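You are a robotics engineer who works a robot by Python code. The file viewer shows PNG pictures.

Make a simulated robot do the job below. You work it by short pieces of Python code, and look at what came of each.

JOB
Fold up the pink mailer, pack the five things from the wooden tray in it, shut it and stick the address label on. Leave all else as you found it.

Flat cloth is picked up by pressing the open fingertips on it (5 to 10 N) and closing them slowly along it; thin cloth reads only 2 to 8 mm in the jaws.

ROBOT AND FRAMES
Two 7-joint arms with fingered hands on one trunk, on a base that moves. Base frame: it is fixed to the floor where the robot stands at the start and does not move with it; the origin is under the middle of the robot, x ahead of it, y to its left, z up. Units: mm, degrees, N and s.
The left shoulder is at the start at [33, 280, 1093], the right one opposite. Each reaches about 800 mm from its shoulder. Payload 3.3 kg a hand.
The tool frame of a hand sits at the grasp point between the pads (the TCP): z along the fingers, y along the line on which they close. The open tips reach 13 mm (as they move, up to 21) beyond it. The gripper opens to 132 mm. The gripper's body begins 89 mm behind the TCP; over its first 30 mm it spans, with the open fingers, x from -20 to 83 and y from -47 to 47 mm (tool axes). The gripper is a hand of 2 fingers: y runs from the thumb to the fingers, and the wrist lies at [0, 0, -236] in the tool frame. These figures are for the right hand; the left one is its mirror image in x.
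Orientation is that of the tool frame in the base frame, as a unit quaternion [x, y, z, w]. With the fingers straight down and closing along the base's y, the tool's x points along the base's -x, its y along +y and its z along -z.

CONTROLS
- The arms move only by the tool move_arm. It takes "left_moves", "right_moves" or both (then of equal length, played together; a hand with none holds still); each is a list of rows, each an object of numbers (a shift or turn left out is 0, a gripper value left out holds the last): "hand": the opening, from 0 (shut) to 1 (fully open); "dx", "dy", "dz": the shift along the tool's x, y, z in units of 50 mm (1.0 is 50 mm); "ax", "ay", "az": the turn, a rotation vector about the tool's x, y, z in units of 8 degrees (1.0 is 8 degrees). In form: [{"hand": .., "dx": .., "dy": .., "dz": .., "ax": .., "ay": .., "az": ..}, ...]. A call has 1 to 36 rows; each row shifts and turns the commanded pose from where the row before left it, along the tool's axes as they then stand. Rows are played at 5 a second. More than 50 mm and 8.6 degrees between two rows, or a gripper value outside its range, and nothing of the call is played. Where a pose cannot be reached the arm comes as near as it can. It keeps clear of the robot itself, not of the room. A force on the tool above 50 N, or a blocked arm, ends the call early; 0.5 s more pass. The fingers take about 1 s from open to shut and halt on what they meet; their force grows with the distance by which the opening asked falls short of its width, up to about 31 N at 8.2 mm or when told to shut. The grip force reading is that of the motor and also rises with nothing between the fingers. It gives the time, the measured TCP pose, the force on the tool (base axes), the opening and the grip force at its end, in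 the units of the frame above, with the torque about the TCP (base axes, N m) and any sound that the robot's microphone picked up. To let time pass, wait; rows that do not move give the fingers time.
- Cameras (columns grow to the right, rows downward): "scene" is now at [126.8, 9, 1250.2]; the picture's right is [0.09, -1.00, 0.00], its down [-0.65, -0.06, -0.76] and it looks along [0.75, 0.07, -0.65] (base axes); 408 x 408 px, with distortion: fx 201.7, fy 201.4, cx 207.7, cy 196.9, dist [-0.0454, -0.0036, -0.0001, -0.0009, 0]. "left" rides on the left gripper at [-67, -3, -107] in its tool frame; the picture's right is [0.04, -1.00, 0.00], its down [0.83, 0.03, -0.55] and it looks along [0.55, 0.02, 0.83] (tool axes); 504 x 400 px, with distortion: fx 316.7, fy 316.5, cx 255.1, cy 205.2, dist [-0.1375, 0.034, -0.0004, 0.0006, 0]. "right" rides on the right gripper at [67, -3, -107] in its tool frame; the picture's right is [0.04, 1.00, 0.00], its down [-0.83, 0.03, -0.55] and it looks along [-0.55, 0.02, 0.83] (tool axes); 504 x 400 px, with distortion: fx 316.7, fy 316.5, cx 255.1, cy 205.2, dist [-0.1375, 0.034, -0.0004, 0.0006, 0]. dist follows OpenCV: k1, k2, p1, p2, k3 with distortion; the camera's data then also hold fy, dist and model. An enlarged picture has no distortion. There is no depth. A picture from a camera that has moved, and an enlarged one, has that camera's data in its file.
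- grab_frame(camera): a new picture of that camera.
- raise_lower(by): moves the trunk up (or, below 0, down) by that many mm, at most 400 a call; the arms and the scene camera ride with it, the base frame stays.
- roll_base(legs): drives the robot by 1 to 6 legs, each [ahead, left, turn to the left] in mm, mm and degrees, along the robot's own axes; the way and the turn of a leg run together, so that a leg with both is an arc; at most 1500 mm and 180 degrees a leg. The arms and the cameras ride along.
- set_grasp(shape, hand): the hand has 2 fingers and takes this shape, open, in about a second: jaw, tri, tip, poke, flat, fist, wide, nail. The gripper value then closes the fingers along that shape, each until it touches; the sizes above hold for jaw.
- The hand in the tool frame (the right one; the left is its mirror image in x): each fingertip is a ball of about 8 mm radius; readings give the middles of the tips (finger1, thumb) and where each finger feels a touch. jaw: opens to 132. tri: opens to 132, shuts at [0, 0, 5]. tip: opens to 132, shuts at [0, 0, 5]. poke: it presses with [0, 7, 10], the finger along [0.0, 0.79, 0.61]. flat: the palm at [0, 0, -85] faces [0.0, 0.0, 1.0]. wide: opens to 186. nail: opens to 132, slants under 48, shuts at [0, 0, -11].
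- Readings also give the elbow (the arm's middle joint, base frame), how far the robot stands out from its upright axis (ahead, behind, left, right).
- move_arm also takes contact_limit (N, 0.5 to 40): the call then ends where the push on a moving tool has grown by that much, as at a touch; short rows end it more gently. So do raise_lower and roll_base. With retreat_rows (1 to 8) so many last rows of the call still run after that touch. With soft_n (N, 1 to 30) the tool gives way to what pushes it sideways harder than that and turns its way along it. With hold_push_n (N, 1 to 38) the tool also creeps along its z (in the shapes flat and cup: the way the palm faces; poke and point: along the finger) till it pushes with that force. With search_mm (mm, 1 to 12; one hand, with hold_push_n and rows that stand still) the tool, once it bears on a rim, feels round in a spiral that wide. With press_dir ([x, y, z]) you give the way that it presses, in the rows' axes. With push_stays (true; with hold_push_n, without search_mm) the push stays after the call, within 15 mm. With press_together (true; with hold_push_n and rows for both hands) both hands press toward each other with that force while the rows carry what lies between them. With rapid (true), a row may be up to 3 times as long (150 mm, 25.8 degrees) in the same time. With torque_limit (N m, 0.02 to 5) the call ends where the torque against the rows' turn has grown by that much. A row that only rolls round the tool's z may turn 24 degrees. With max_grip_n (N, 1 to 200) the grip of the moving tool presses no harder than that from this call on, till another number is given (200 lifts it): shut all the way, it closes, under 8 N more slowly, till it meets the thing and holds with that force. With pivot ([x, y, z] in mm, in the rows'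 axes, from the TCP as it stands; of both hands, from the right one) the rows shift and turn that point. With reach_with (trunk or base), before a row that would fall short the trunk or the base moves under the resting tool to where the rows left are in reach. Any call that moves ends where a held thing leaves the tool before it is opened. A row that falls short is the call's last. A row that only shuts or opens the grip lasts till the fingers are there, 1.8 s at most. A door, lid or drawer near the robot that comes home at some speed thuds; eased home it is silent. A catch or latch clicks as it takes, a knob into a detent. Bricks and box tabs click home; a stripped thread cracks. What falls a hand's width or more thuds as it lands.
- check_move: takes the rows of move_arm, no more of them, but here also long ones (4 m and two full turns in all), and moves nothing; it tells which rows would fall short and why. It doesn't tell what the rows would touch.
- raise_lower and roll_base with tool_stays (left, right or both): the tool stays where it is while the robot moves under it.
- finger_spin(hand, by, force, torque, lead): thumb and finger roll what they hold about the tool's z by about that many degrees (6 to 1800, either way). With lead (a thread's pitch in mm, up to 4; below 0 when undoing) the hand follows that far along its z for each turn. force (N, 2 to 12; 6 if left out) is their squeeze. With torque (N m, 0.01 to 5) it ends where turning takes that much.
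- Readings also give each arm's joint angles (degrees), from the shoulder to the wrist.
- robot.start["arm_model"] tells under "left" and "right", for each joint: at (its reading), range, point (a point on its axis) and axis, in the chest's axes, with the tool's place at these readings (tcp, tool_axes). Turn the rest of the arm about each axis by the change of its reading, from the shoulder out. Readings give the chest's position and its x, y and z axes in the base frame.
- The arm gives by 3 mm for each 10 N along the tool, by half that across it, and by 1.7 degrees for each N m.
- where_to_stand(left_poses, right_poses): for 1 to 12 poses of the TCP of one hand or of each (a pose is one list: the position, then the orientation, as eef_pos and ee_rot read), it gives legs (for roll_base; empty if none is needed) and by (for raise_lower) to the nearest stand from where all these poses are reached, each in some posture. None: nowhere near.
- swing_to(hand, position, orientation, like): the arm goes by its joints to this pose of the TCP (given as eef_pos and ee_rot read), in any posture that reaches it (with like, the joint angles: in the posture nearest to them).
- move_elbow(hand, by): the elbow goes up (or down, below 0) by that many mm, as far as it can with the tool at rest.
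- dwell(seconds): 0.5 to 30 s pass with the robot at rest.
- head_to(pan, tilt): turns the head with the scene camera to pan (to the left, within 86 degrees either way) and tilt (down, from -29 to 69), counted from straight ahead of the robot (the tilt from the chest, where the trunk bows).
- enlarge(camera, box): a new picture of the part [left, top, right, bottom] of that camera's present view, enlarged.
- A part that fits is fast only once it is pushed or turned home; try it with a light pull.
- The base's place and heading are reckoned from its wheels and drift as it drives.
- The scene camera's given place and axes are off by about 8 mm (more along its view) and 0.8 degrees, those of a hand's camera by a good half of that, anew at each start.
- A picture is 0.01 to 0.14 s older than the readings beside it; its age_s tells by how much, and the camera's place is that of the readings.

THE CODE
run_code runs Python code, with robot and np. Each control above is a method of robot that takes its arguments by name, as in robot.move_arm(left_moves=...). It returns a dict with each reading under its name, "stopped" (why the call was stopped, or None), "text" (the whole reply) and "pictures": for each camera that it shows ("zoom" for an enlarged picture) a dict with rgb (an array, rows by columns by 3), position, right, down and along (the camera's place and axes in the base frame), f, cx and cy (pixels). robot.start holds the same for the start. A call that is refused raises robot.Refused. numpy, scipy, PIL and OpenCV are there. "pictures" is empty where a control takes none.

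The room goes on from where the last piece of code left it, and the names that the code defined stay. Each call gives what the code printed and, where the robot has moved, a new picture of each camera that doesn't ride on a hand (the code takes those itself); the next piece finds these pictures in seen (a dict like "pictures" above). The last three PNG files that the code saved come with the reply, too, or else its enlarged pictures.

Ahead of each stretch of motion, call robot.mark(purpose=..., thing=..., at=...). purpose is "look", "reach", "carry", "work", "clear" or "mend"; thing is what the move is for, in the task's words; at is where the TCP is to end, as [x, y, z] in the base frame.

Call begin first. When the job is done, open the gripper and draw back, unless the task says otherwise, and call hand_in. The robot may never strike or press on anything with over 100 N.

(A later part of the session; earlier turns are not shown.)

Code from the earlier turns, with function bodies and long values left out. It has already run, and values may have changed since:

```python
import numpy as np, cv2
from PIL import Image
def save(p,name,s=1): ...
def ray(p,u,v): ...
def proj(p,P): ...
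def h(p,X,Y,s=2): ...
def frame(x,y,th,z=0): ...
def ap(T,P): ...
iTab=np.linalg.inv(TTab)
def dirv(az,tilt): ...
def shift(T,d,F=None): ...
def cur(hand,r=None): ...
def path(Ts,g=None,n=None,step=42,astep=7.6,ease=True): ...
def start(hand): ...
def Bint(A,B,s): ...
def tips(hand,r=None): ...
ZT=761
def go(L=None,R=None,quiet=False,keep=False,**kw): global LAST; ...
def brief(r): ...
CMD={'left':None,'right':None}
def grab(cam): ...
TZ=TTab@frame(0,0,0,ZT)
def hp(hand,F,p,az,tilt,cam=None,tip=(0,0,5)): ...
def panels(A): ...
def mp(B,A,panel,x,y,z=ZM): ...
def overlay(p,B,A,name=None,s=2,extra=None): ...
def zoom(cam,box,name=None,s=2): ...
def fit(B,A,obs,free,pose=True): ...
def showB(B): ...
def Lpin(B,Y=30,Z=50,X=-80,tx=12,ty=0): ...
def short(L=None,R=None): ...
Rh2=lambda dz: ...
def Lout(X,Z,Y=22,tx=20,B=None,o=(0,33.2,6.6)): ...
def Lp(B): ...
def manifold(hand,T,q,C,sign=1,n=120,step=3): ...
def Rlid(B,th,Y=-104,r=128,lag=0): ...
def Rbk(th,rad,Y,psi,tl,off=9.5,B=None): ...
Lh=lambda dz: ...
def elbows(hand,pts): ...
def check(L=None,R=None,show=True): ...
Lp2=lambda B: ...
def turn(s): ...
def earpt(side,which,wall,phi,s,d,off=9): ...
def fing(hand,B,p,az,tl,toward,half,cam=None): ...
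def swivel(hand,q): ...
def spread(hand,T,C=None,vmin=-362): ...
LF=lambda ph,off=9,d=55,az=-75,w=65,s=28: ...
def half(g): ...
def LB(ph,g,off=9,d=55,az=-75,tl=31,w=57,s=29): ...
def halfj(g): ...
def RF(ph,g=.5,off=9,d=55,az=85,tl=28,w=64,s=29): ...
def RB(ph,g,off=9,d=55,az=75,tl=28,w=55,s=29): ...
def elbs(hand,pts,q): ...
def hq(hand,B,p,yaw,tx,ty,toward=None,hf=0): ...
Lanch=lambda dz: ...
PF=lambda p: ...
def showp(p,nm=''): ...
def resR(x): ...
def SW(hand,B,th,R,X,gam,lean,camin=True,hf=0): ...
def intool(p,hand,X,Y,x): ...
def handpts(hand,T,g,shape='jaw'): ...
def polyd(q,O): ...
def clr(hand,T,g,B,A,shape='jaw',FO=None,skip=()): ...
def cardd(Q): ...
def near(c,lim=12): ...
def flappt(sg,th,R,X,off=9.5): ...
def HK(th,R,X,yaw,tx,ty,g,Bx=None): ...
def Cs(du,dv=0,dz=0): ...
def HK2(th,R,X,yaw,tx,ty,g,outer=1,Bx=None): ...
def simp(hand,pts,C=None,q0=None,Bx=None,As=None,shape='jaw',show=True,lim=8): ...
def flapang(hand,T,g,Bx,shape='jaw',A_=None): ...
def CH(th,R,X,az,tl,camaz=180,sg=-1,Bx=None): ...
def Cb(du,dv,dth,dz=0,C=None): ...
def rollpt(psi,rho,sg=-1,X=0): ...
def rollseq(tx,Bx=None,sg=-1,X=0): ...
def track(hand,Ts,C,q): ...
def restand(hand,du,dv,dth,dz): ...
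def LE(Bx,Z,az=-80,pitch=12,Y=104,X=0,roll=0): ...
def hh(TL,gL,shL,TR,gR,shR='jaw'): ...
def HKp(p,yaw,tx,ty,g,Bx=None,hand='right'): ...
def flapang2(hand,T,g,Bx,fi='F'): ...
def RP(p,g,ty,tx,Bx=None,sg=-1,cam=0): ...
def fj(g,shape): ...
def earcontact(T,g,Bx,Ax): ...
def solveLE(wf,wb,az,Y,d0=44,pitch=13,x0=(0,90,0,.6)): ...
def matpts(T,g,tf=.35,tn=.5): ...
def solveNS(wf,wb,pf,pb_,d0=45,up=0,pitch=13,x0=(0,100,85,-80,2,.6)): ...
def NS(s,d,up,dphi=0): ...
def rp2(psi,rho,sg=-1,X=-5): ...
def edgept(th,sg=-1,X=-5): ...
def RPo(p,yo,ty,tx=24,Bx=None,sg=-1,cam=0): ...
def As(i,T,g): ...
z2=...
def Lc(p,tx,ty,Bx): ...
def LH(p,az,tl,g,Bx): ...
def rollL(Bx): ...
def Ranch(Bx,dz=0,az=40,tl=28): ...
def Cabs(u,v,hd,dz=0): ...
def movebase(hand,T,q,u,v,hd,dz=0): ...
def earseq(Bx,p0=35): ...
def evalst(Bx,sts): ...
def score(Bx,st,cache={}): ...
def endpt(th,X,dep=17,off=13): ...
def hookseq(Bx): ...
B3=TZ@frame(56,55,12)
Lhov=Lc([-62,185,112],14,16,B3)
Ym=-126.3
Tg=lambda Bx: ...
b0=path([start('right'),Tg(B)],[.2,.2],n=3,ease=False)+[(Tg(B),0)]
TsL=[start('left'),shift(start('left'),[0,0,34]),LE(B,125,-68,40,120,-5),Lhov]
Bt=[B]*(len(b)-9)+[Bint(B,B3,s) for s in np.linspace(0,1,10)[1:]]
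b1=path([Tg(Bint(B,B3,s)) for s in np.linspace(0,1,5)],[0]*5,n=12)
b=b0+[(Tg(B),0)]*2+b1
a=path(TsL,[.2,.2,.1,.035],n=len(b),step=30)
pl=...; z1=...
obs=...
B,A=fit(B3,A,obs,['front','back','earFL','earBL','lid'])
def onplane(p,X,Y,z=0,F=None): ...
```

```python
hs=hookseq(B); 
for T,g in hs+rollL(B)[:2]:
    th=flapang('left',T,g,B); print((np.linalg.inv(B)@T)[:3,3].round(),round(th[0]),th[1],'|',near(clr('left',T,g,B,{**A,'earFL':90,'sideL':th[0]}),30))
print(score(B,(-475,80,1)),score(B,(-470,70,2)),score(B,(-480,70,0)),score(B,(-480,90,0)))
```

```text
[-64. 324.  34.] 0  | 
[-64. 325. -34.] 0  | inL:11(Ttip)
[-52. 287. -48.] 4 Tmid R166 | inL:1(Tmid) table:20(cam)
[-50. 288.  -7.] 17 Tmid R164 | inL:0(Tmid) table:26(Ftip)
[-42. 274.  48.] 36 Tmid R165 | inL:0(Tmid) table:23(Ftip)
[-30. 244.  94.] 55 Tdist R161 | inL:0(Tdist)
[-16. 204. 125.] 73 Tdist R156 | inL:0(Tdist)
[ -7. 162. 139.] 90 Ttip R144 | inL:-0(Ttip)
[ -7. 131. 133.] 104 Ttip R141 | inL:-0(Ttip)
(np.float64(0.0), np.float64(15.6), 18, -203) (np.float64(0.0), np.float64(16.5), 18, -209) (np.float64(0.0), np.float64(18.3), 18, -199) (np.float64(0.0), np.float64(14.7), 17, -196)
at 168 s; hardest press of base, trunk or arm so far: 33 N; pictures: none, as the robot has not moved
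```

```python
RA=Ranch(B,3,34,28)
T0=start('right')
TsR=[T0,shift(T0,[-12,0,30],B),hq('right',B,[20,-112,100],0,30,10),hp('right',B,[10,-60,88],26,28,cam=dirv(26,118)),RA]
b=[(T0,.3)]+path(TsR,[.3]*5,step=36)
simp('right',b,lim=12)
print(min(hh(T,g,'jaw',RA,.3) for T,g in [(e,0) for e in earseq(B)]+hookseq(B)+rollL(B)))
if check(None,b):
    robot.mark(purpose='reach',thing='mailer floor (hold it down for the left side wall)',at=[float(v) for v in RA[:3,3]])
    r=go(None,b)
    r=go(None,[(start('right'),None)]*4,hold_push_n=20,push_stays=True,press_dir=[float(v) for v in cur('right')[:3,:3].T@[0,0,-1.]])
```

```text
0 [  49 -126   34] [ 103   12 -127   76  -25   -7 -143] e 0.0 elb [-215 -185  365] inR:11(Ttip)
1 [  41 -126   53] [ 106   14 -126   81  -27   -7 -142] e 0.0 elb [-222 -192  381] inR:11(Ttip)
2 [  29 -124   82] [ 111   16 -124   82  -32    0 -138] e 0.0 elb [-230 -197  403] 
3 [  19 -115  103] [ 113   15 -122   79  -37   11 -135] e 0.0 elb [-232 -193  417] 
4 [  14 -105  104] [ 114   14 -123   78  -37   14 -139] e 0.0 elb [-230 -188  420] spR:10(Ftip) sideR:10(Ftip)
5 [ 11 -91 102] [ 115   13 -124   79  -36   15 -144] e 0.0 elb [-228 -182  424] spR:7(Ftip) inR:7(Ftip) sideR:9(Ftip)
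6 [  8 -76  98] [ 115   11 -125   79  -34   16 -149] e 0.0 elb [-224 -173  426] 
7 [  8 -60  92] [ 115    8 -126   78  -33   18 -154] e 0.0 elb [-219 -162  426] 
8 [  9 -44  69] [ 112    6 -127   77  -31   17 -157] e 0.0 elb [-211 -155  411] 
9 [  9 -30  37] [ 108    4 -128   75  -29   16 -159] e 0.0 elb [-203 -146  390] 
10 [ 10 -23  19] [ 106    3 -129   73  -27   15 -161] e 0.0 elb [-198 -141  378] base:5(Ftip) table:7(Ftip)
(46, 'Tprox', 'Tprox')
OK
  R elbow min v -197.0 end [-198. -141.  378.] [ 106.    3. -129.   73.  -27.   15. -161.]
   right off target [ 1.38 -1.03 -2.31] 1.7
t 171.9 stopped: None
  L pos [392.5 226.6 877.8] uvz [-43.   223.02 877.8 ] F [0.5 0.7 0.1] w 7.5 gf 0.0 q [ 124   16 -102  135  -71   -2  -28] elb [ -31  445 1234]
  R pos [488.8  26.4 778.1] uvz [ 76.98  36.05 778.1 ] F [ 0.4 -0.5  3. ] w 40.3 gf 0.0 q [ 106    4 -128   75  -28   12 -161] elb [-200 -144 1140]
   right_touch: [-, [-4.8, -31.3, 13.7]] | hardest press of base, trunk or arm so far: 33 N
   right off target [-0.1  0.2 -0.9] 0.9
t 173.0 stopped: None
  L pos [392.2 226.4 877.6] uvz [-43.27 222.79 877.6 ] F [0.  0.8 0.2] w 7.5 gf 0.2 q [ 124   16 -102  134  -71   -2  -28] elb [ -28  444 1231]
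  R pos [488.7  26.6 777.2] uvz [ 76.86  36.24 777.2 ] F [-3.1 -1.1 20.1] w 41.0 gf 0.2 q [ 105    4 -128   74  -27   13 -162] elb [-202 -143 1139]
   left_mean force: [0.03, 0.24, 0.11] | right_mean force: [-3.09, -0.58, 15.77] | right_touch: [-, [-4.7, -31.0, 12.9]] | hardest press of base, trunk or arm so far: 33 N
at 173 s; hardest press of base, trunk or arm so far: 33 N; pictures: scene
```

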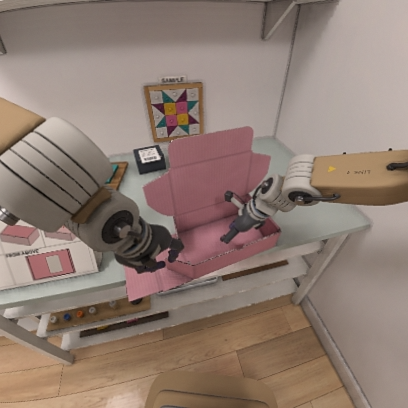

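```python
robot.mark(purpose='reach',thing='left ear and left side wall of the mailer (stand that reaches them)',at=[float(v) for v in cur('left')[:3,3]])
r=robot.roll_base(legs=[[-40,-162,20.2]],tool_stays='both'); LAST=r; CMD['left']=CMD['right']=None; brief(r); print(r['robot x, y, heading'], ap(iTab,[*r['robot x, y, heading'][:2],0]))
r=robot.set_grasp(shape='jaw',hand='left'); LAST=r; brief(r)
z1=zoom('scene',[110,130,330,320]); pl=grab('left'); pr=grab('right')
overlay(z1,B,A,'s.png'); overlay(pl,B,A,'l.png'); overlay(pr,B,A,'r.png');
```

```text
t 176.8 stopped: None
  L pos [391.8 226.2 877.5] uvz [-43.65 222.54 877.5 ] F [0.1 0.8 0.2] w 7.5 gf 0.1 q [ 119   29 -107  114  -63    3  -80] elb [-201  475 1199]
  R pos [488.9  26.3 777.4] uvz [ 77.09  35.96 777.4 ] F [-3.4 -4.8 21.9] w 40.7 gf 0.1 q [ 105    5 -126   74  -34    5 -146] elb [-151 -202 1131]
   right_touch: [-, [-4.8, -30.6, 13.6]] | hardest press of base, trunk or arm so far: 33 N
[-55.2, 132.5, -7.0] [-475.9    75.06    0.  ]
t 177.7 stopped: None
  L pos [391.9 226.5 877.6] uvz [-43.58 222.85 877.6 ] F [ 1.4  0.1 -0.1] w 131.5 gf 0.0 q [ 119   29 -107  114  -63    3  -80] elb [-201  475 1199]
  R pos [488.9  26.4 777.4] uvz [ 77.08  36.06 777.4 ] F [-2.8 -4.  21.6] w 40.7 gf 0.0 q [ 105    5 -126   74  -34    5 -146] elb [-151 -202 1131]
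   right_touch: [-, [-5.9, -31.2, 14.4]] | hardest press of base, trunk or arm so far: 33 N
at 178 s; hardest press of base, trunk or arm so far: 33 N; pictures: scene, s.png, l.png, r.png
```

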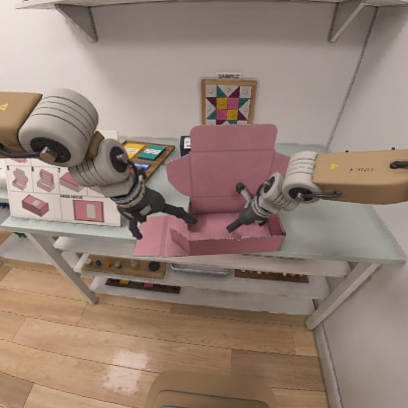

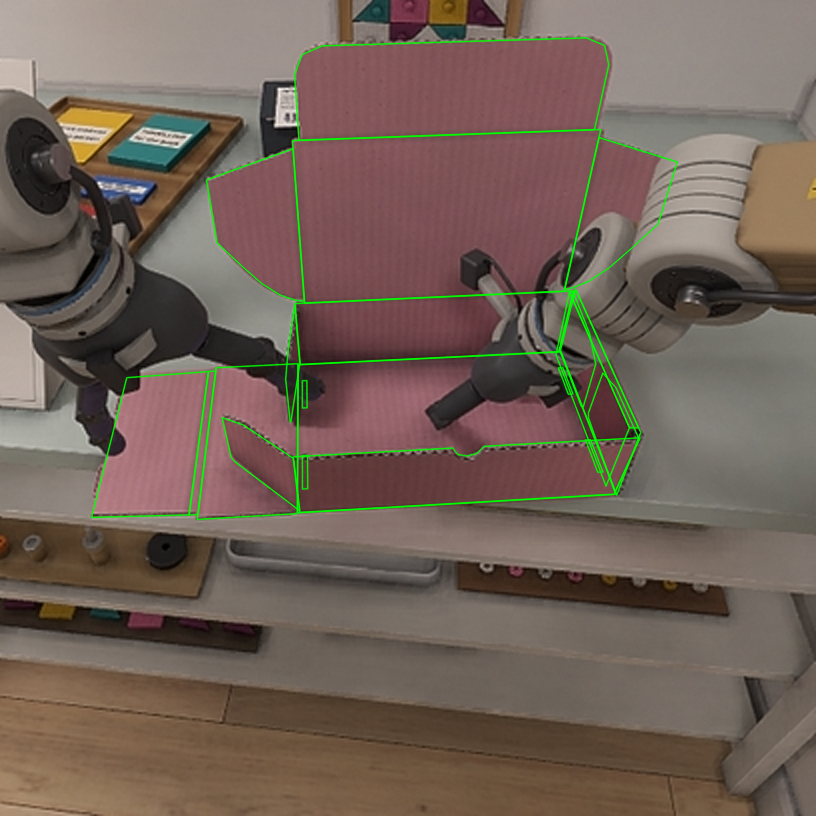

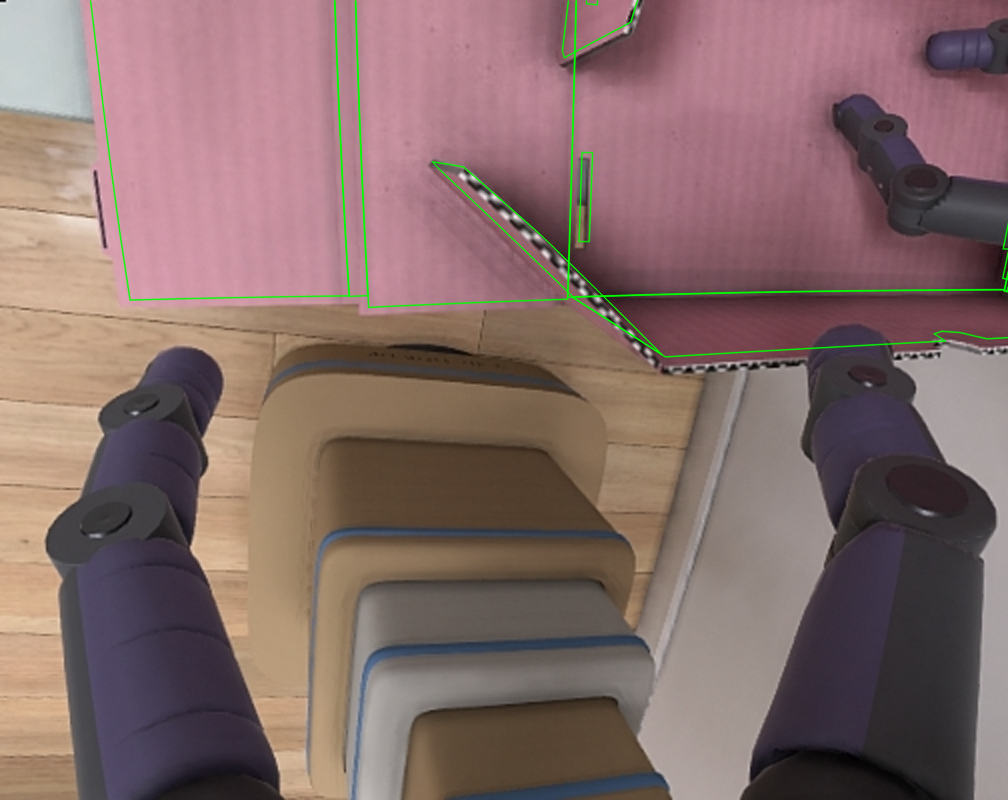

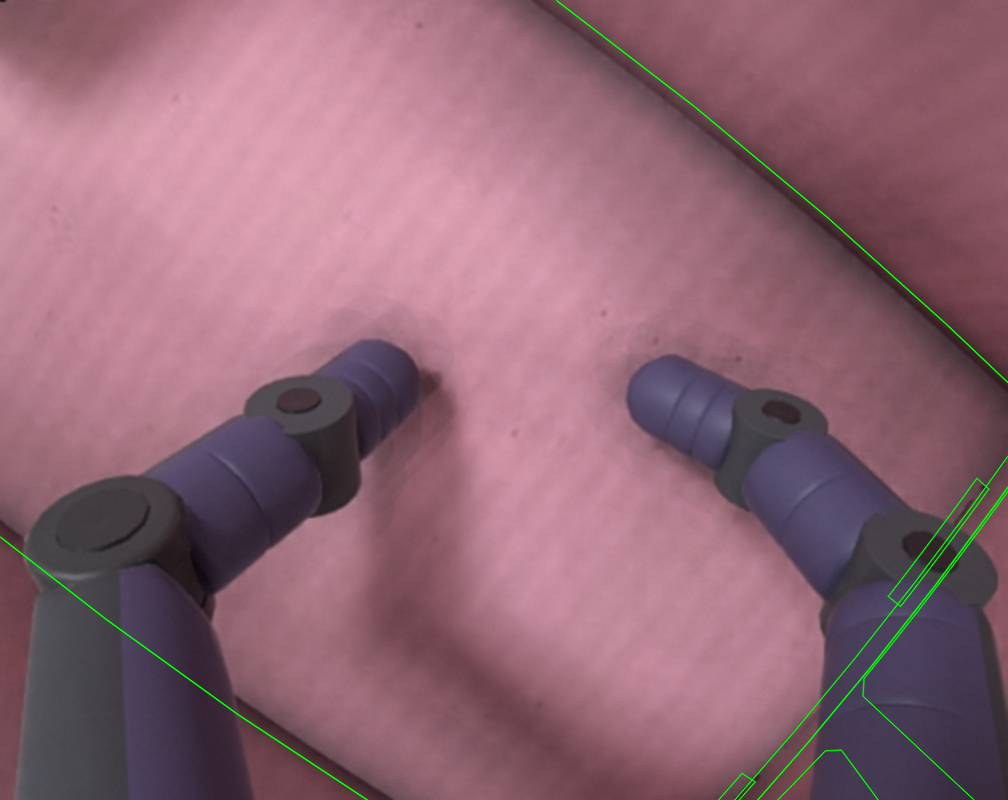

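```python
B=shift(B,[-1.5,1.5,0],B); A['lid']=0
def earang(T,g,Bx,Ax,k='earFL',shape='jaw'):
    for ph in range(178,int(Ax[k])-1,-1):
        F,O=panels({**Ax,k:ph}); c=clr('left',T,g,Bx,Ax,shape,FO=({k:F[k]},{k:O[k]}))[k]
        if c[0]<=0: return ph,c[1]
    return Ax[k],''
def earseq(Bx): return [Lc(earpt('L','F',86,ph,46,54,off),tx,ty,Bx) for ph,off,tx,ty in ((24,12,14,16),(58,17,12,18),(92,17,10,20),(125,15,7,20),(150,12,4,20),(166,10,2,20))]
es=earseq(B)
Ts=[start('left'),Lc(earpt('L','F',86,20,84,56,12),14,16,B)]+es
a1=path(Ts,[1,.1,0,0,0,0,0,0],step=24)
back=[Lc(earpt('L','F',86,ph,s,54,off),tx,20,B) for ph,s,off,tx in ((130,48,15,6),(95,54,18,10))]+[Lc([-45,190,66],18,26,B)]
hs=hookseq(B)
a2=path([es[-1]]+back+[h_[0] for h_ in hs[:3]],[0,0,0,.1]+[h_[1] for h_ in hs[:3]],step=36)
print(len(a1),len(a2))
for T,g in a1:
    ph=earang(T,g,B,A); print((np.linalg.inv(B)@T)[:3,3].round(),round(g,2),ph,near(clr('left',T,g,B,{**A,'earFL':ph[0]}),10),hh(T,g,'jaw',cur('right'),.3))
simp('left',a2,As=lambda i,T,g:{**A,'earFL':84},lim=15); print(check(a1+a2))
```

```text
12 12
[-78. 179. 116.] 0.86 (np.float64(42.09186363306438), '')  (123, 'Ttip', 'palm')
[-79. 181. 110.] 0.6 (np.float64(42.09186363306438), '')  (134, 'Ttip', 'Tprox')
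[-79. 181. 101.] 0.35 (np.float64(42.09186363306438), '')  (145, 'Ttip', 'Tprox')
[-79. 181.  90.] 0.1 (np.float64(42.09186363306438), '')  (156, 'Ttip', 'Tprox')
[-76. 180.  61.] 0.03 (np.float64(42.09186363306438), '')  (151, 'Tprox', 'Tprox')
[-65. 176.  53.] 0.0 (np.float64(42.09186363306438), '') earFL:3(Tmid) (142, 'Tprox', 'Tprox')
[-42. 163.  54.] 0.0 (69, 'Tmid') earFL:-0(Tmid) (128, 'Tprox', 'Tprox')
[-30. 141.  55.] 0.0 (95, 'Tmid') earFL:-1(Tmid) (108, 'Tmid', 'Tprox')
[-31. 116.  55.] 0.0 (120, 'Tdist') earFL:-1(Tdist) (85, 'Tmid', 'Tprox')
[-37.  93.  55.] 0.0 (140, 'Tdist') earFL:-1(Tdist) (63, 'Tmid', 'Tprox')
[-52.  80.  54.] 0.0 (158, 'Tdist') earFL:-1(Tdist) (53, 'Tmid', 'Tprox')
[-61.  75.  53.] 0.0 (167, 'Tdist') earFL:-0(Tdist) (51, 'Tmid', 'Tprox')
0 [-42  87  55] [ 106   13 -110   80  -54   15  -98] e 0.0 elb [-162  392  383] earFL:-7(Fmid) armcard 267
1 [-31 117  60] [ 107   19 -111   86  -53   11  -98] e 0.0 elb [-169  422  388] earFL:-10(Fdist) armcard 249
2 [-31 153  66] [ 108   28 -110   97  -52    4  -98] e 0.0 elb [-184  466  389] earFL:2(Tdist) armcard 238
3 [-45 186  70] [ 108   39 -110  110  -49   -4  -97] e 0.0 elb [-211  518  383]  armcard 242
4 [-52 225  68] [ 107   51 -111  117  -44   -8 -103] e 0.0 elb [-248  564  368]  armcard 241
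5 [-58 270  61] [ 105   64 -113  121  -37   -8 -112] e 0.0 elb [-298  604  348]  armcard 245
6 [-63 307  49] [ 101   74 -115  121  -30   -6 -123] e 0.0 elb [-344  627  331]  armcard 250
7 [-64 324  35] [  95   79 -117  120  -19   -3 -130] e 0.0 elb [-368  635  319]  armcard 249
8 [-64 325   2] [  85   77 -121  112   -3    5 -134] e 0.0 elb [-362  632  303]  armcard 226
9 [-64 325 -34] [  75   71 -123  100   14   15 -132] e 0.0 elb [-345  622  278] inL:10(Ttip) armcard 208
10 [-58 305 -45] [  71   66 -123   96   19   16 -129] e 0.0 elb [-327  611  262] inL:4(Tdist) armcard 193
11 [-52 287 -48] [  69   63 -122   94   20   16 -128] e 0.0 elb [-315  603  253] inL:-6(Tmid) armcard 183
OK
  L elbow end [-316.  603.  253.] [  69.   63. -121.   94.   20.   16. -128.]
True
at 178 s; hardest press of base, trunk or arm so far: 33 N; pictures: scene
```

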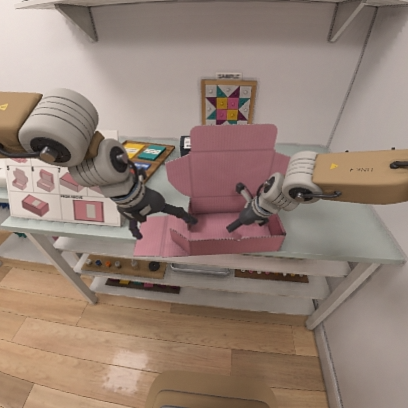

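```python
a1=[(start('left'),.6)]+path(Ts,[.6,.03,0,0,0,0,0,0],step=24)
a2=path([es[-1]]+back+[hs[0][0]],[0,0,0,.1,hs[0][1]],step=36)
if check(a1+a2):
    robot.mark(purpose='work',thing='fold the left front ear in again, then go to the end of the left side wall',at=[float(v) for v in a2[-1][0][:3,3]])
    r=go(a1+a2,None,keep=True)
    A.update(earFL=84)
    z1=zoom('scene',[120,170,240,290]); z2=zoom('scene',[200,170,320,290]); pl=grab('left')
    overlay(z1,B,A,'z1.png'); overlay(z2,B,A,'z2.png'); overlay(pl,B,A,'l.png')
```

```text
OK
  L elbow end [-369.  635.  318.] [  94.   79. -116.  120.  -19.   -3. -130.]
   left off target [-0.73  0.28 -0.79] 0.3
t 184.1 stopped: None
  L pos [398.1 373.4 794.7] uvz [-55.33 369.41 794.7 ] F [ 0.4  0.1 -0.2] w 39.7 gf 0.1 q [  92   80 -114  121  -20   -4 -130] elb [-368  637 1077]
  R pos [488.2  27.7 778.5] uvz [ 76.23  37.27 778.5 ] F [-3.8 -4.8 19.6] w 39.9 gf 0.2 q [ 105    4 -126   73  -34    4 -146] elb [-151 -203 1132]
   right_touch: [-, [-5.6, -30.0, 13.3]] | hardest press of base, trunk or arm so far: 33 N
at 184 s; hardest press of base, trunk or arm so far: 33 N; pictures: scene, z1.png, z2.png, l.png
```

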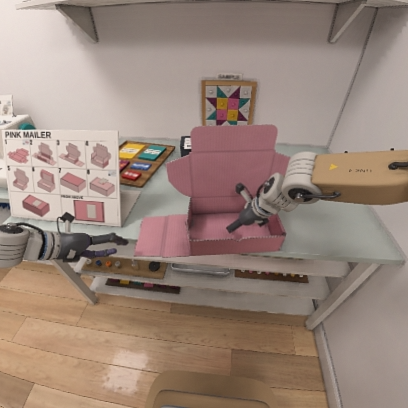

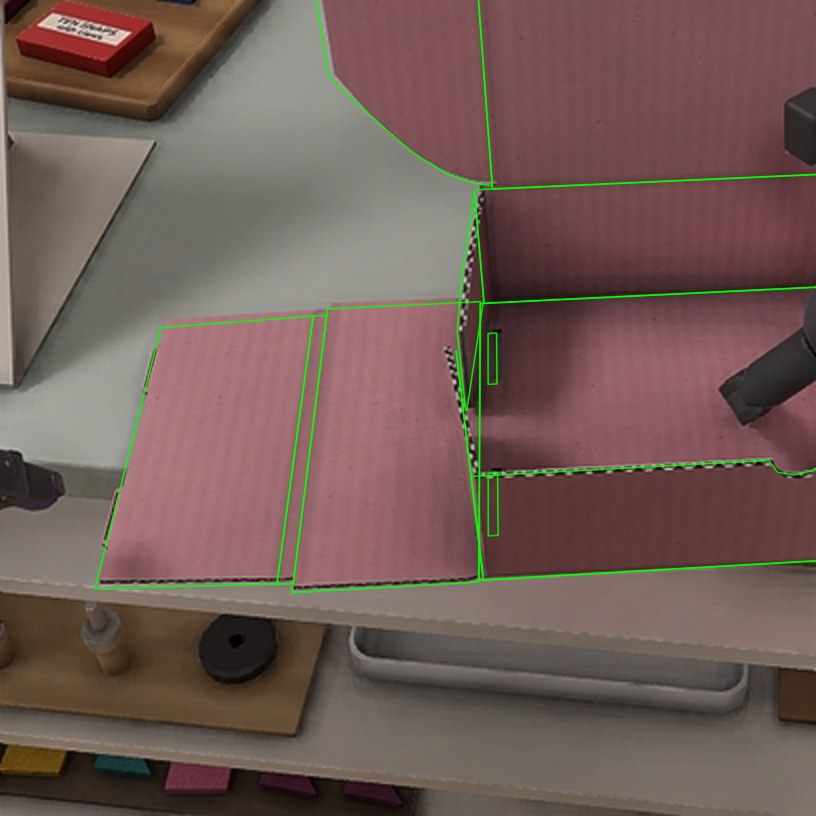

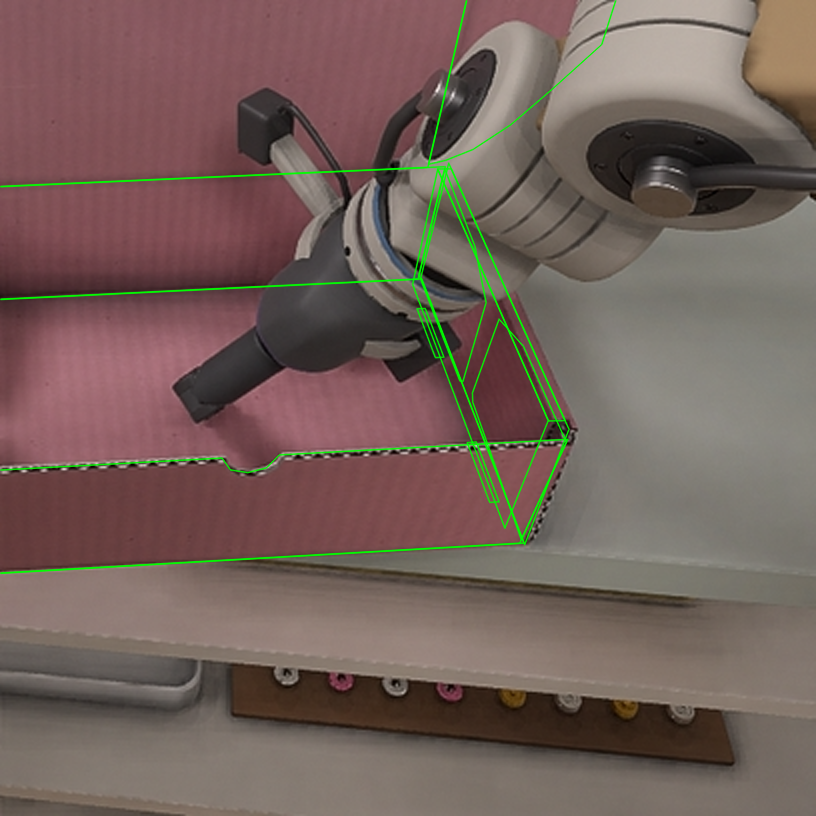

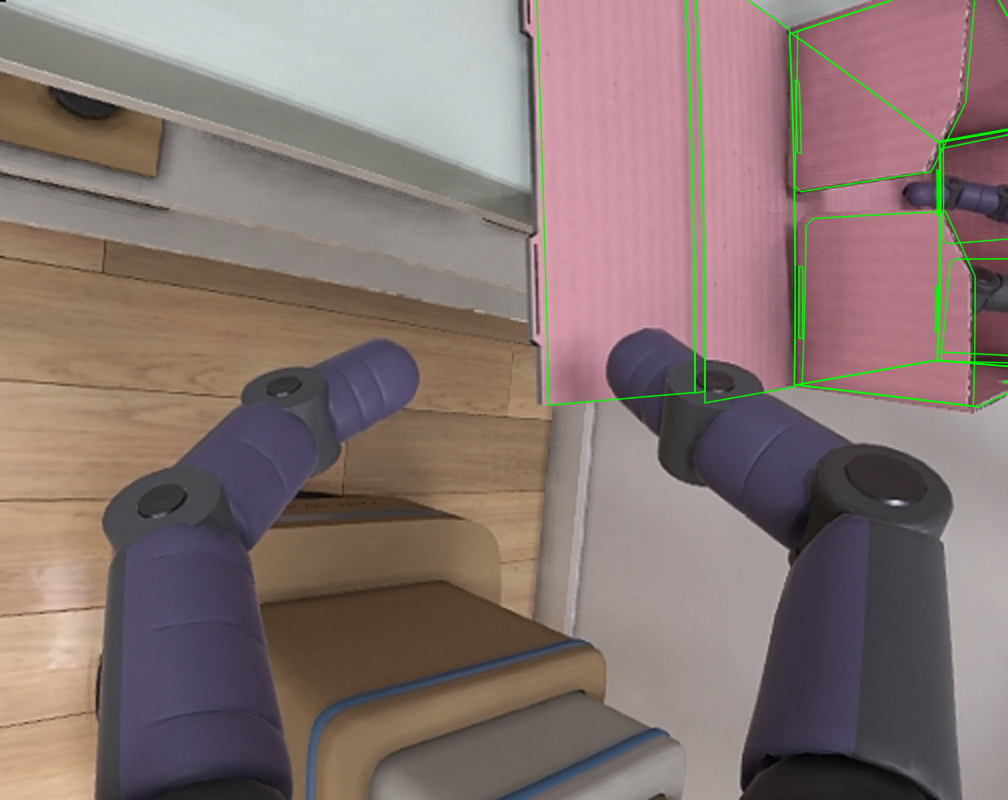

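```python
def uzline(p,pts):
    o,_=ray(*h(p,*pts[0])); o=ap(np.linalg.inv(TZ),o); out=[]
    for X,Y in pts:
        d=TZ[:3,:3].T@ray(*h(p,X,Y))[1]; out.append(d[[0,2]]/np.linalg.norm(d[[0,2]]))
    return o[[0,2]],np.mean(out,0)
def xuz(a,b):
    t=np.linalg.solve(np.c_[a[1],-b[1]],b[0]-a[0]); return a[0]+a[1]*t[0]
print('table edge',xuz(uzline(z1,[(30,467),(110,472)]),uzline(pl,[(0,55),(520,200)])))
for e in ([(0,135),(520,290)],[(0,170),(300,245)],[(0,222),(520,320)]): print(xuz(uzline(z1,[(10,582),(700,640)]),uzline(pl,e)))
P,Rr,L=handpts('left',hs[2][0],.42); Q=ap(np.linalg.inv(TZ),P); i=Q[:,2].argmin(); print('lowest',Q[i],L[i],'max u below table',(Q[Q[:,2]<10][:,0]+Rr[Q[:,2]<10]).max())
```

```text
table edge [-11.86  17.31]
[  1.27 -97.93]
[ -8.62 -81.39]
[-26.17 -52.07]
lowest [-36.87 348.77 -81.99] Ftip max u below table -23.339346168543273
at 184 s; hardest press of base, trunk or arm so far: 33 N; pictures: none, as the robot has not moved
```

```python
za=zoom('left',[0,0,290,200]); zb=zoom('scene',[40,200,360,340])
for p,nm in ((za,'za.png'),(zb,'zb.png')):
    ex=np.array([[0,v,z] for z in (0,-30,-100,-200,-300) for v in np.arange(-400,700,40)],float)
    im=cv2.resize(p['rgb'],None,fx=2,fy=2,interpolation=cv2.INTER_CUBIC); P=ap(TZ,ex); ok=(P-p['position'])@p['along']>20
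    for (u,v),e in zip(proj(p,P[ok]),ex[ok]): cv2.drawMarker(im,(int(u*2+1),int(v*2+1)),{0:(255,0,0),-30:(255,128,0),-100:(0,255,0),-200:(0,0,255),-300:(255,0,255)}[int(e[2])],cv2.MARKER_CROSS,7,1)
    Image.fromarray(im).save(nm)
print(ap(np.linalg.inv(TZ),za['position']))
```

```text
[-56.81 454.46 129.8 ]
at 184 s; hardest press of base, trunk or arm so far: 33 N; pictures: za.png, zb.png
```

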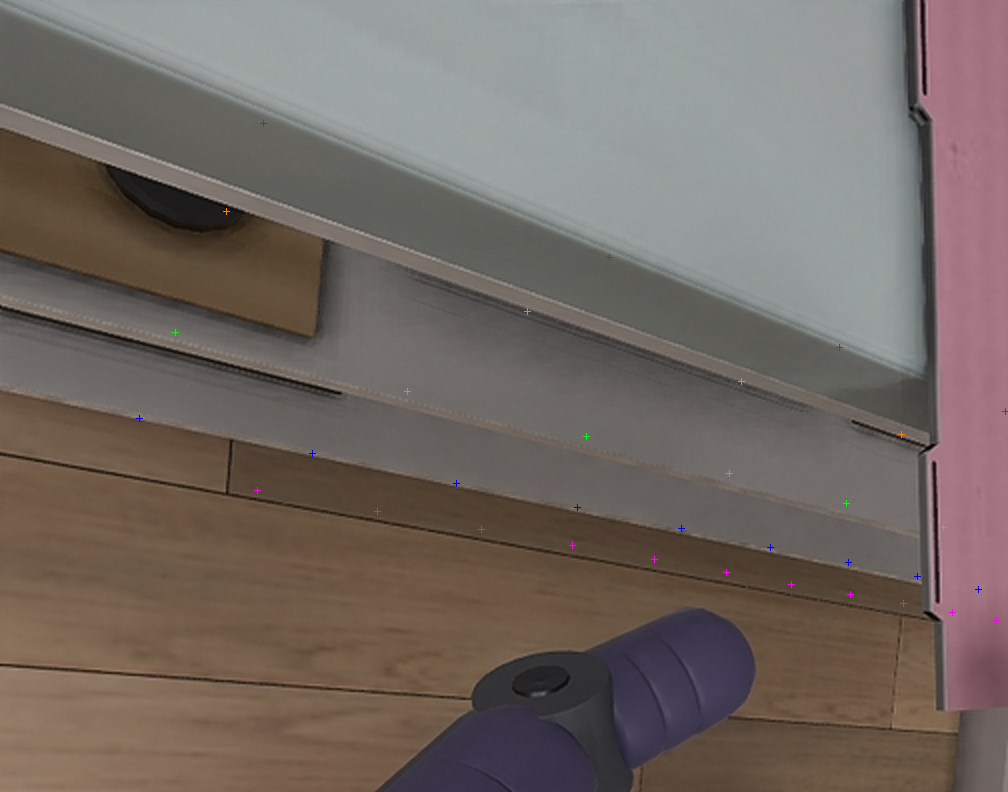

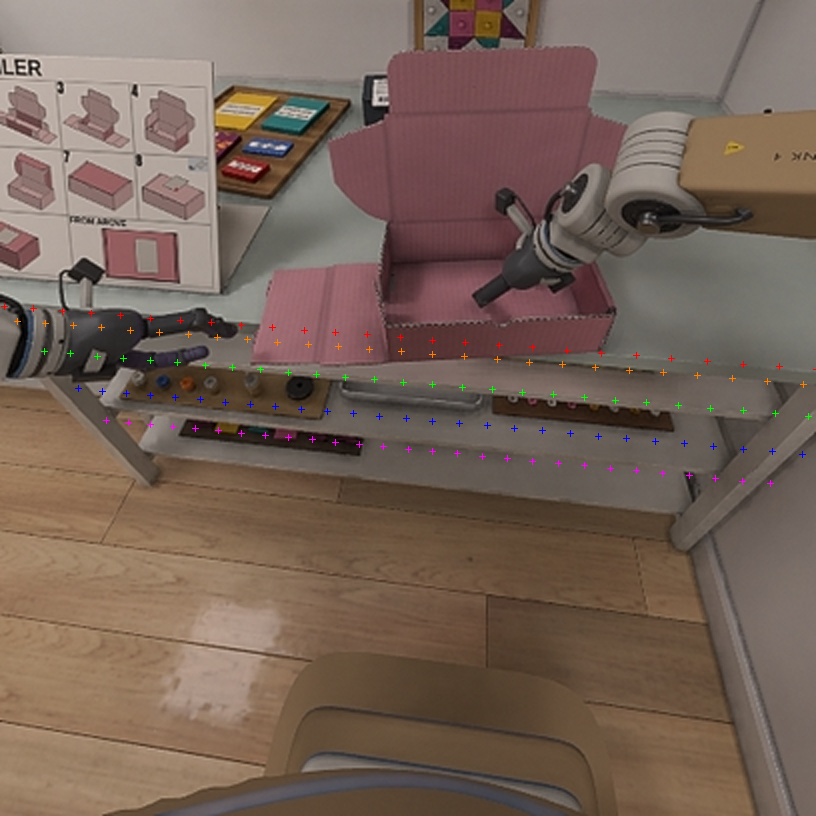

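```python
B=shift(B,[1.5,-.7,0],B)
hs=hookseq(B); rs=rollL(B)
a1=path([start('left'),hs[1][0],hs[2][0]],[.3,.42,.42],step=30)
s1=hs[2:]+rs[:5]
a2=path([s[0] for s in s1],[s[1] for s in s1],step=26)
print(len(a1),len(a2)); simp('left',a1+a2,As=lambda i,T,g:{**A,'sideL':min(90,flapang('left',T,g,B)[0]),'sp1L':60 if i>len(a1)+13 else 0},lim=14)
if check(a1+a2):
    robot.mark(purpose='work',thing='raise the left side wall and roll its inner wall over the ears',at=[float(v) for v in a2[-1][0][:3,3]])
    r=go(a1+a2,None,keep=True); print(r['left_fingertips'],ap(np.linalg.inv(B),tips('left')))
    A.update(sideL=90,sp1L=90,sp2L=12,earFL=90,earBL=90)
    z1=zoom('scene',[160,170,270,280]); pl=grab('left'); pr=grab('right')
    overlay(z1,B,A,'z1.png'); overlay(pl,B,A,'l.png')
```

```text
5 16
0 [-66 325  13] [  86   77 -116  115  -10    0 -133] e 0.0 elb [-364  635  309]  armcard 235
1 [-65 325 -18] [  77   74 -119  106    4    8 -134] e 0.0 elb [-354  629  290] inL:9(Ttip) armcard 215
2 [-63 324 -37] [  70   70 -120   98   14   16 -132] e 0.0 elb [-343  622  272] inL:11(Ttip) armcard 204
3 [-57 302 -46] [  68   65 -119   95   18   16 -130] e 0.0 elb [-326  611  257] inL:1(Tdist) armcard 190
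4 [-52 287 -48] [  67   63 -118   93   19   16 -129] e 0.0 elb [-317  604  251] inL:1(Tmid) armcard 182
5 [-52 288 -34] [  70   65 -118   97   15   14 -129] e 0.0 elb [-321  609  262] inL:1(Tmid) armcard 184
6 [-50 288  -9] [  76   68 -118  102    9   12 -129] e 0.0 elb [-328  617  280] inL:0(Tmid) armcard 192
7 [-48 285  15] [  83   70 -118  108    0    7 -128] e 0.0 elb [-331  622  298] inL:0(Tmid) armcard 204
8 [-44 277  39] [  90   70 -116  112  -10    2 -125] e 0.0 elb [-327  621  313] inL:0(Tmid) armcard 215
9 [-39 267  62] [  97   68 -114  115  -20   -1 -120] e 0.0 elb [-316  617  328] inL:0(Tmid) armcard 223
10 [-33 254  83] [ 103   63 -113  116  -29   -3 -114] e 0.0 elb [-297  606  346] inL:0(Tdist) armcard 230
11 [-27 237 101] [ 107   57 -111  115  -37   -5 -108] e 0.0 elb [-273  588  366] inL:0(Tdist) armcard 235
12 [-20 218 117] [ 112   50 -110  113  -44   -5 -101] e 0.0 elb [-248  562  388] inL:0(Tdist) armcard 242
13 [-14 197 128] [ 114   41 -109  110  -49   -4  -97] e 0.0 elb [-226  530  408] inL:-0(Tdist) armcard 251
14 [ -8 174 137] [ 116   33 -109  105  -53   -2  -93] e 0.0 elb [-208  495  424] inL:-0(Ttip) armcard 262
15 [ -7 149 138] [ 116   27 -108  101  -55   -2  -91] e 0.0 elb [-195  465  430] inL:-7(Tdist) armcard 274
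16 [ -7 126 130] [ 115   23 -108   98  -54   -3  -89] e 0.0 elb [-186  446  426]  armcard 280
17 [ -7 111 108] [ 112   21 -109   97  -52   -6  -89] e 0.0 elb [-178  435  412] inL:10(Ftip) spL:11(Ftip) sideL:13(Ftip) armcard 278
18 [ -7 104  82] [ 109   18 -111   95  -50   -8  -90] e 0.0 elb [-171  424  398] inL:1(palm) earFL:2(Ftip) earBL:5(Ftip) sideL:7(Ftip) spL:11(Fdist) armcard 274
19 [ -7 101  71] [ 109   14 -112   92  -53   -8  -89] e 0.0 elb [-167  400  398] inL:-10(Tmid) earFL:-2(Ftip) earBL:3(Ftip) sideL:3(Ftip) spL:10(Fdist) armcard 282
20 [-7 99 68] [ 109   10 -112   89  -56   -8  -88] e 0.0 elb [-165  385  400] inL:-9(Tmid) earFL:-4(Ftip) sideL:0(Ftip) earBL:2(Ftip) spL:7(Fdist) armcard 289
OK
  L elbow end [-165.  385.  400.] [ 109.   10. -112.   89.  -56.   -8.  -88.]
   left off target [-1.26 -1.46 -0.04] 0.2
t 188.8 stopped: None
  L pos [464.6 148.5 829. ] uvz [ 38.08 154.29 829.  ] F [-0.1 -0.7  1.1] w 65.3 gf 12.6 q [ 111   10 -113   92  -55   -7  -86] elb [-166  383 1165]
  R pos [489.8  26.9 777.4] uvz [ 77.91  36.67 777.4 ] F [-1.4 -2.6 19.8] w 40.2 gf 0.0 q [ 105    5 -126   74  -34    4 -146] elb [-153 -199 1130]
   left_touch: [-, [2.6, -40.4, 9.9]] | right_touch: [-, [-5.3, -31.3, 14.3]] | hardest press of base, trunk or arm so far: 33 N
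[[0.0, 38.4, 4.8], [0.4, -42.8, 5.6]] [[ -6.53 133.67  53.78]
 [ -6.29  55.01  73.98]]
at 189 s; hardest press of base, trunk or arm so far: 33 N; pictures: scene, z1.png, l.png
```

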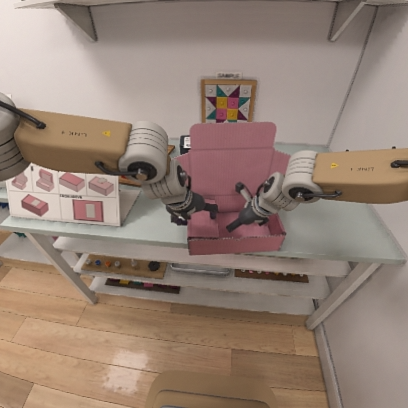

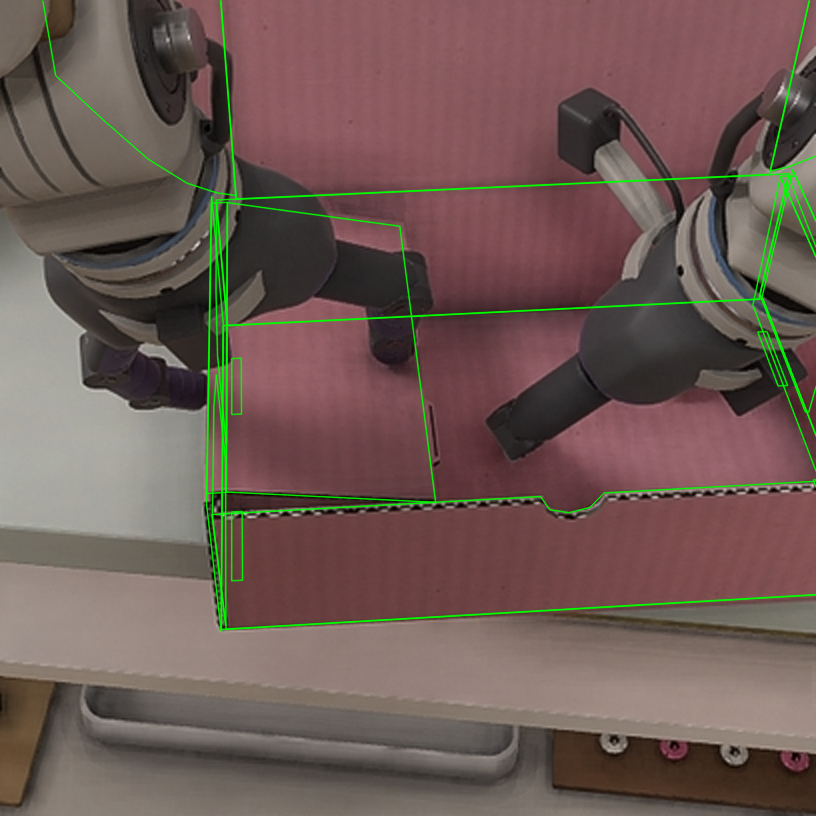

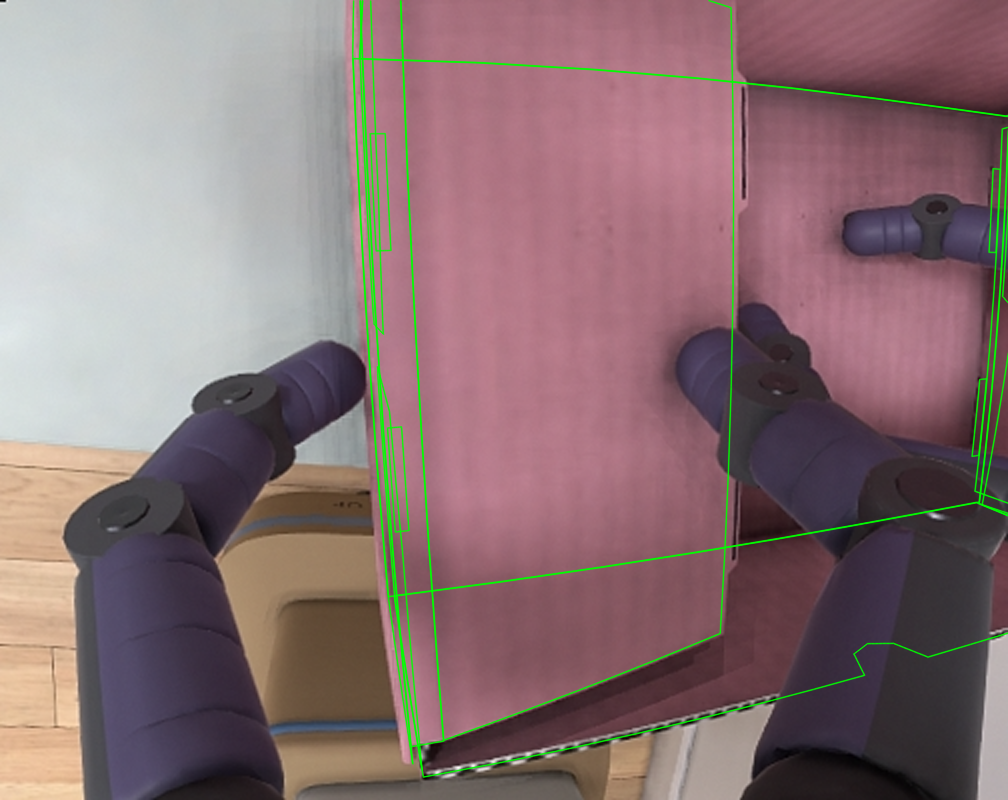

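```python
k=dict(Bx=B,sg=1)
s2=[RPo(rp2(122,57,1),134,8,**k),RPo(rp2(142,55,1),133,1,**k),RPo(rp2(160,53,1),132,-3,**k)]
Tend=hq('left',B,[-5,121.5,34],0,24,-3)
a=path([start('left')]+[s[0] for s in s2]+[Tend],[.45]+[s[1] for s in s2]+[0],n=10); showp(a)
if check(a):
    robot.mark(purpose='work',thing='press the left inner wall down and out against the ears',at=[float(v) for v in Tend[:3,3]])
    r=go(a+[(Tend,None)]*2,None,keep=True); print(r['left_fingertips'],ap(np.linalg.inv(B),tips('left')))
    A.update(sp1L=70,sp2L=110)
    z1=zoom('scene',[170,190,250,270]); pl=grab('left'); pr=grab('right')
    overlay(z1,B,A,'z1.png'); save(pl,'l.png',2); save(pr,'r.png',2)
```

```text
[-7. 99. 65.] z [ 0.4  -0.21 -0.89] y [ 0.    0.97 -0.23] 0.44
 [ -7. 100.  60.] z [ 0.4  -0.17 -0.9 ] y [ 0.    0.98 -0.19] 0.42
 [ -7. 100.  56.] z [ 0.4  -0.13 -0.91] y [ 0.    0.99 -0.14] 0.4
 [ -7. 101.  51.] z [ 0.4  -0.08 -0.91] y [ 0.    1.   -0.09] 0.36
 [ -7. 104.  47.] z [ 0.41 -0.04 -0.91] y [ 0.    1.   -0.04] 0.32
 [ -7. 107.  42.] z [ 0.41  0.   -0.91] y [-0.  1.  0.] 0.26
 [ -7. 111.  37.] z [ 0.41  0.05 -0.91] y [-0.    1.    0.05] 0.18
 [ -7. 116.  37.] z [ 0.41  0.   -0.91] y [0.   1.   0.01] 0.1
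 [ -7. 120.  38.] z [ 0.41 -0.03 -0.91] y [ 0.    1.   -0.03] 0.03
 [ -7. 122.  39.] z [ 0.41 -0.05 -0.91] y [ 0.    1.   -0.05] 0.0
OK
  L elbow end [-161.  342.  397.] [ 110.    2. -119.   85.  -61.   -6.  -88.]
   left off target [-2.78 -5.15  1.44] 0.3
t 191.7 stopped: None
  L pos [462.2 167.4 801. ] uvz [ 33.4  172.76 801.  ] F [ 2. -6.  0.] w 21.3 gf 18.7 q [ 110    2 -118   86  -62   -6  -87] elb [-163  341 1162]
  R pos [489.7  27.1 777.4] uvz [ 77.79  36.85 777.4 ] F [-0.8 -0.9 19.4] w 39.5 gf 0.1 q [ 105    5 -126   74  -34    4 -146] elb [-153 -199 1130]
   left_mean force: [0.96, -6.76, 0.13] | left_touch: [[0.3, 10.4, 4.0], [-0.1, -11.4, 5.6]] | right_mean force: [-1.45, -0.82, 19.45] | right_touch: [-, [-5.0, -31.2, 14.7]] | hardest press of base, trunk or arm so far: 33 N
[[0.4, 15.1, 2.6], [0.2, -15.6, 3.6]] [[ -9.27 131.64  36.68]
 [ -8.77 100.94  37.44]]
at 192 s; hardest press of base, trunk or arm so far: 33 N; pictures: scene, z1.png, l.png, r.png
```

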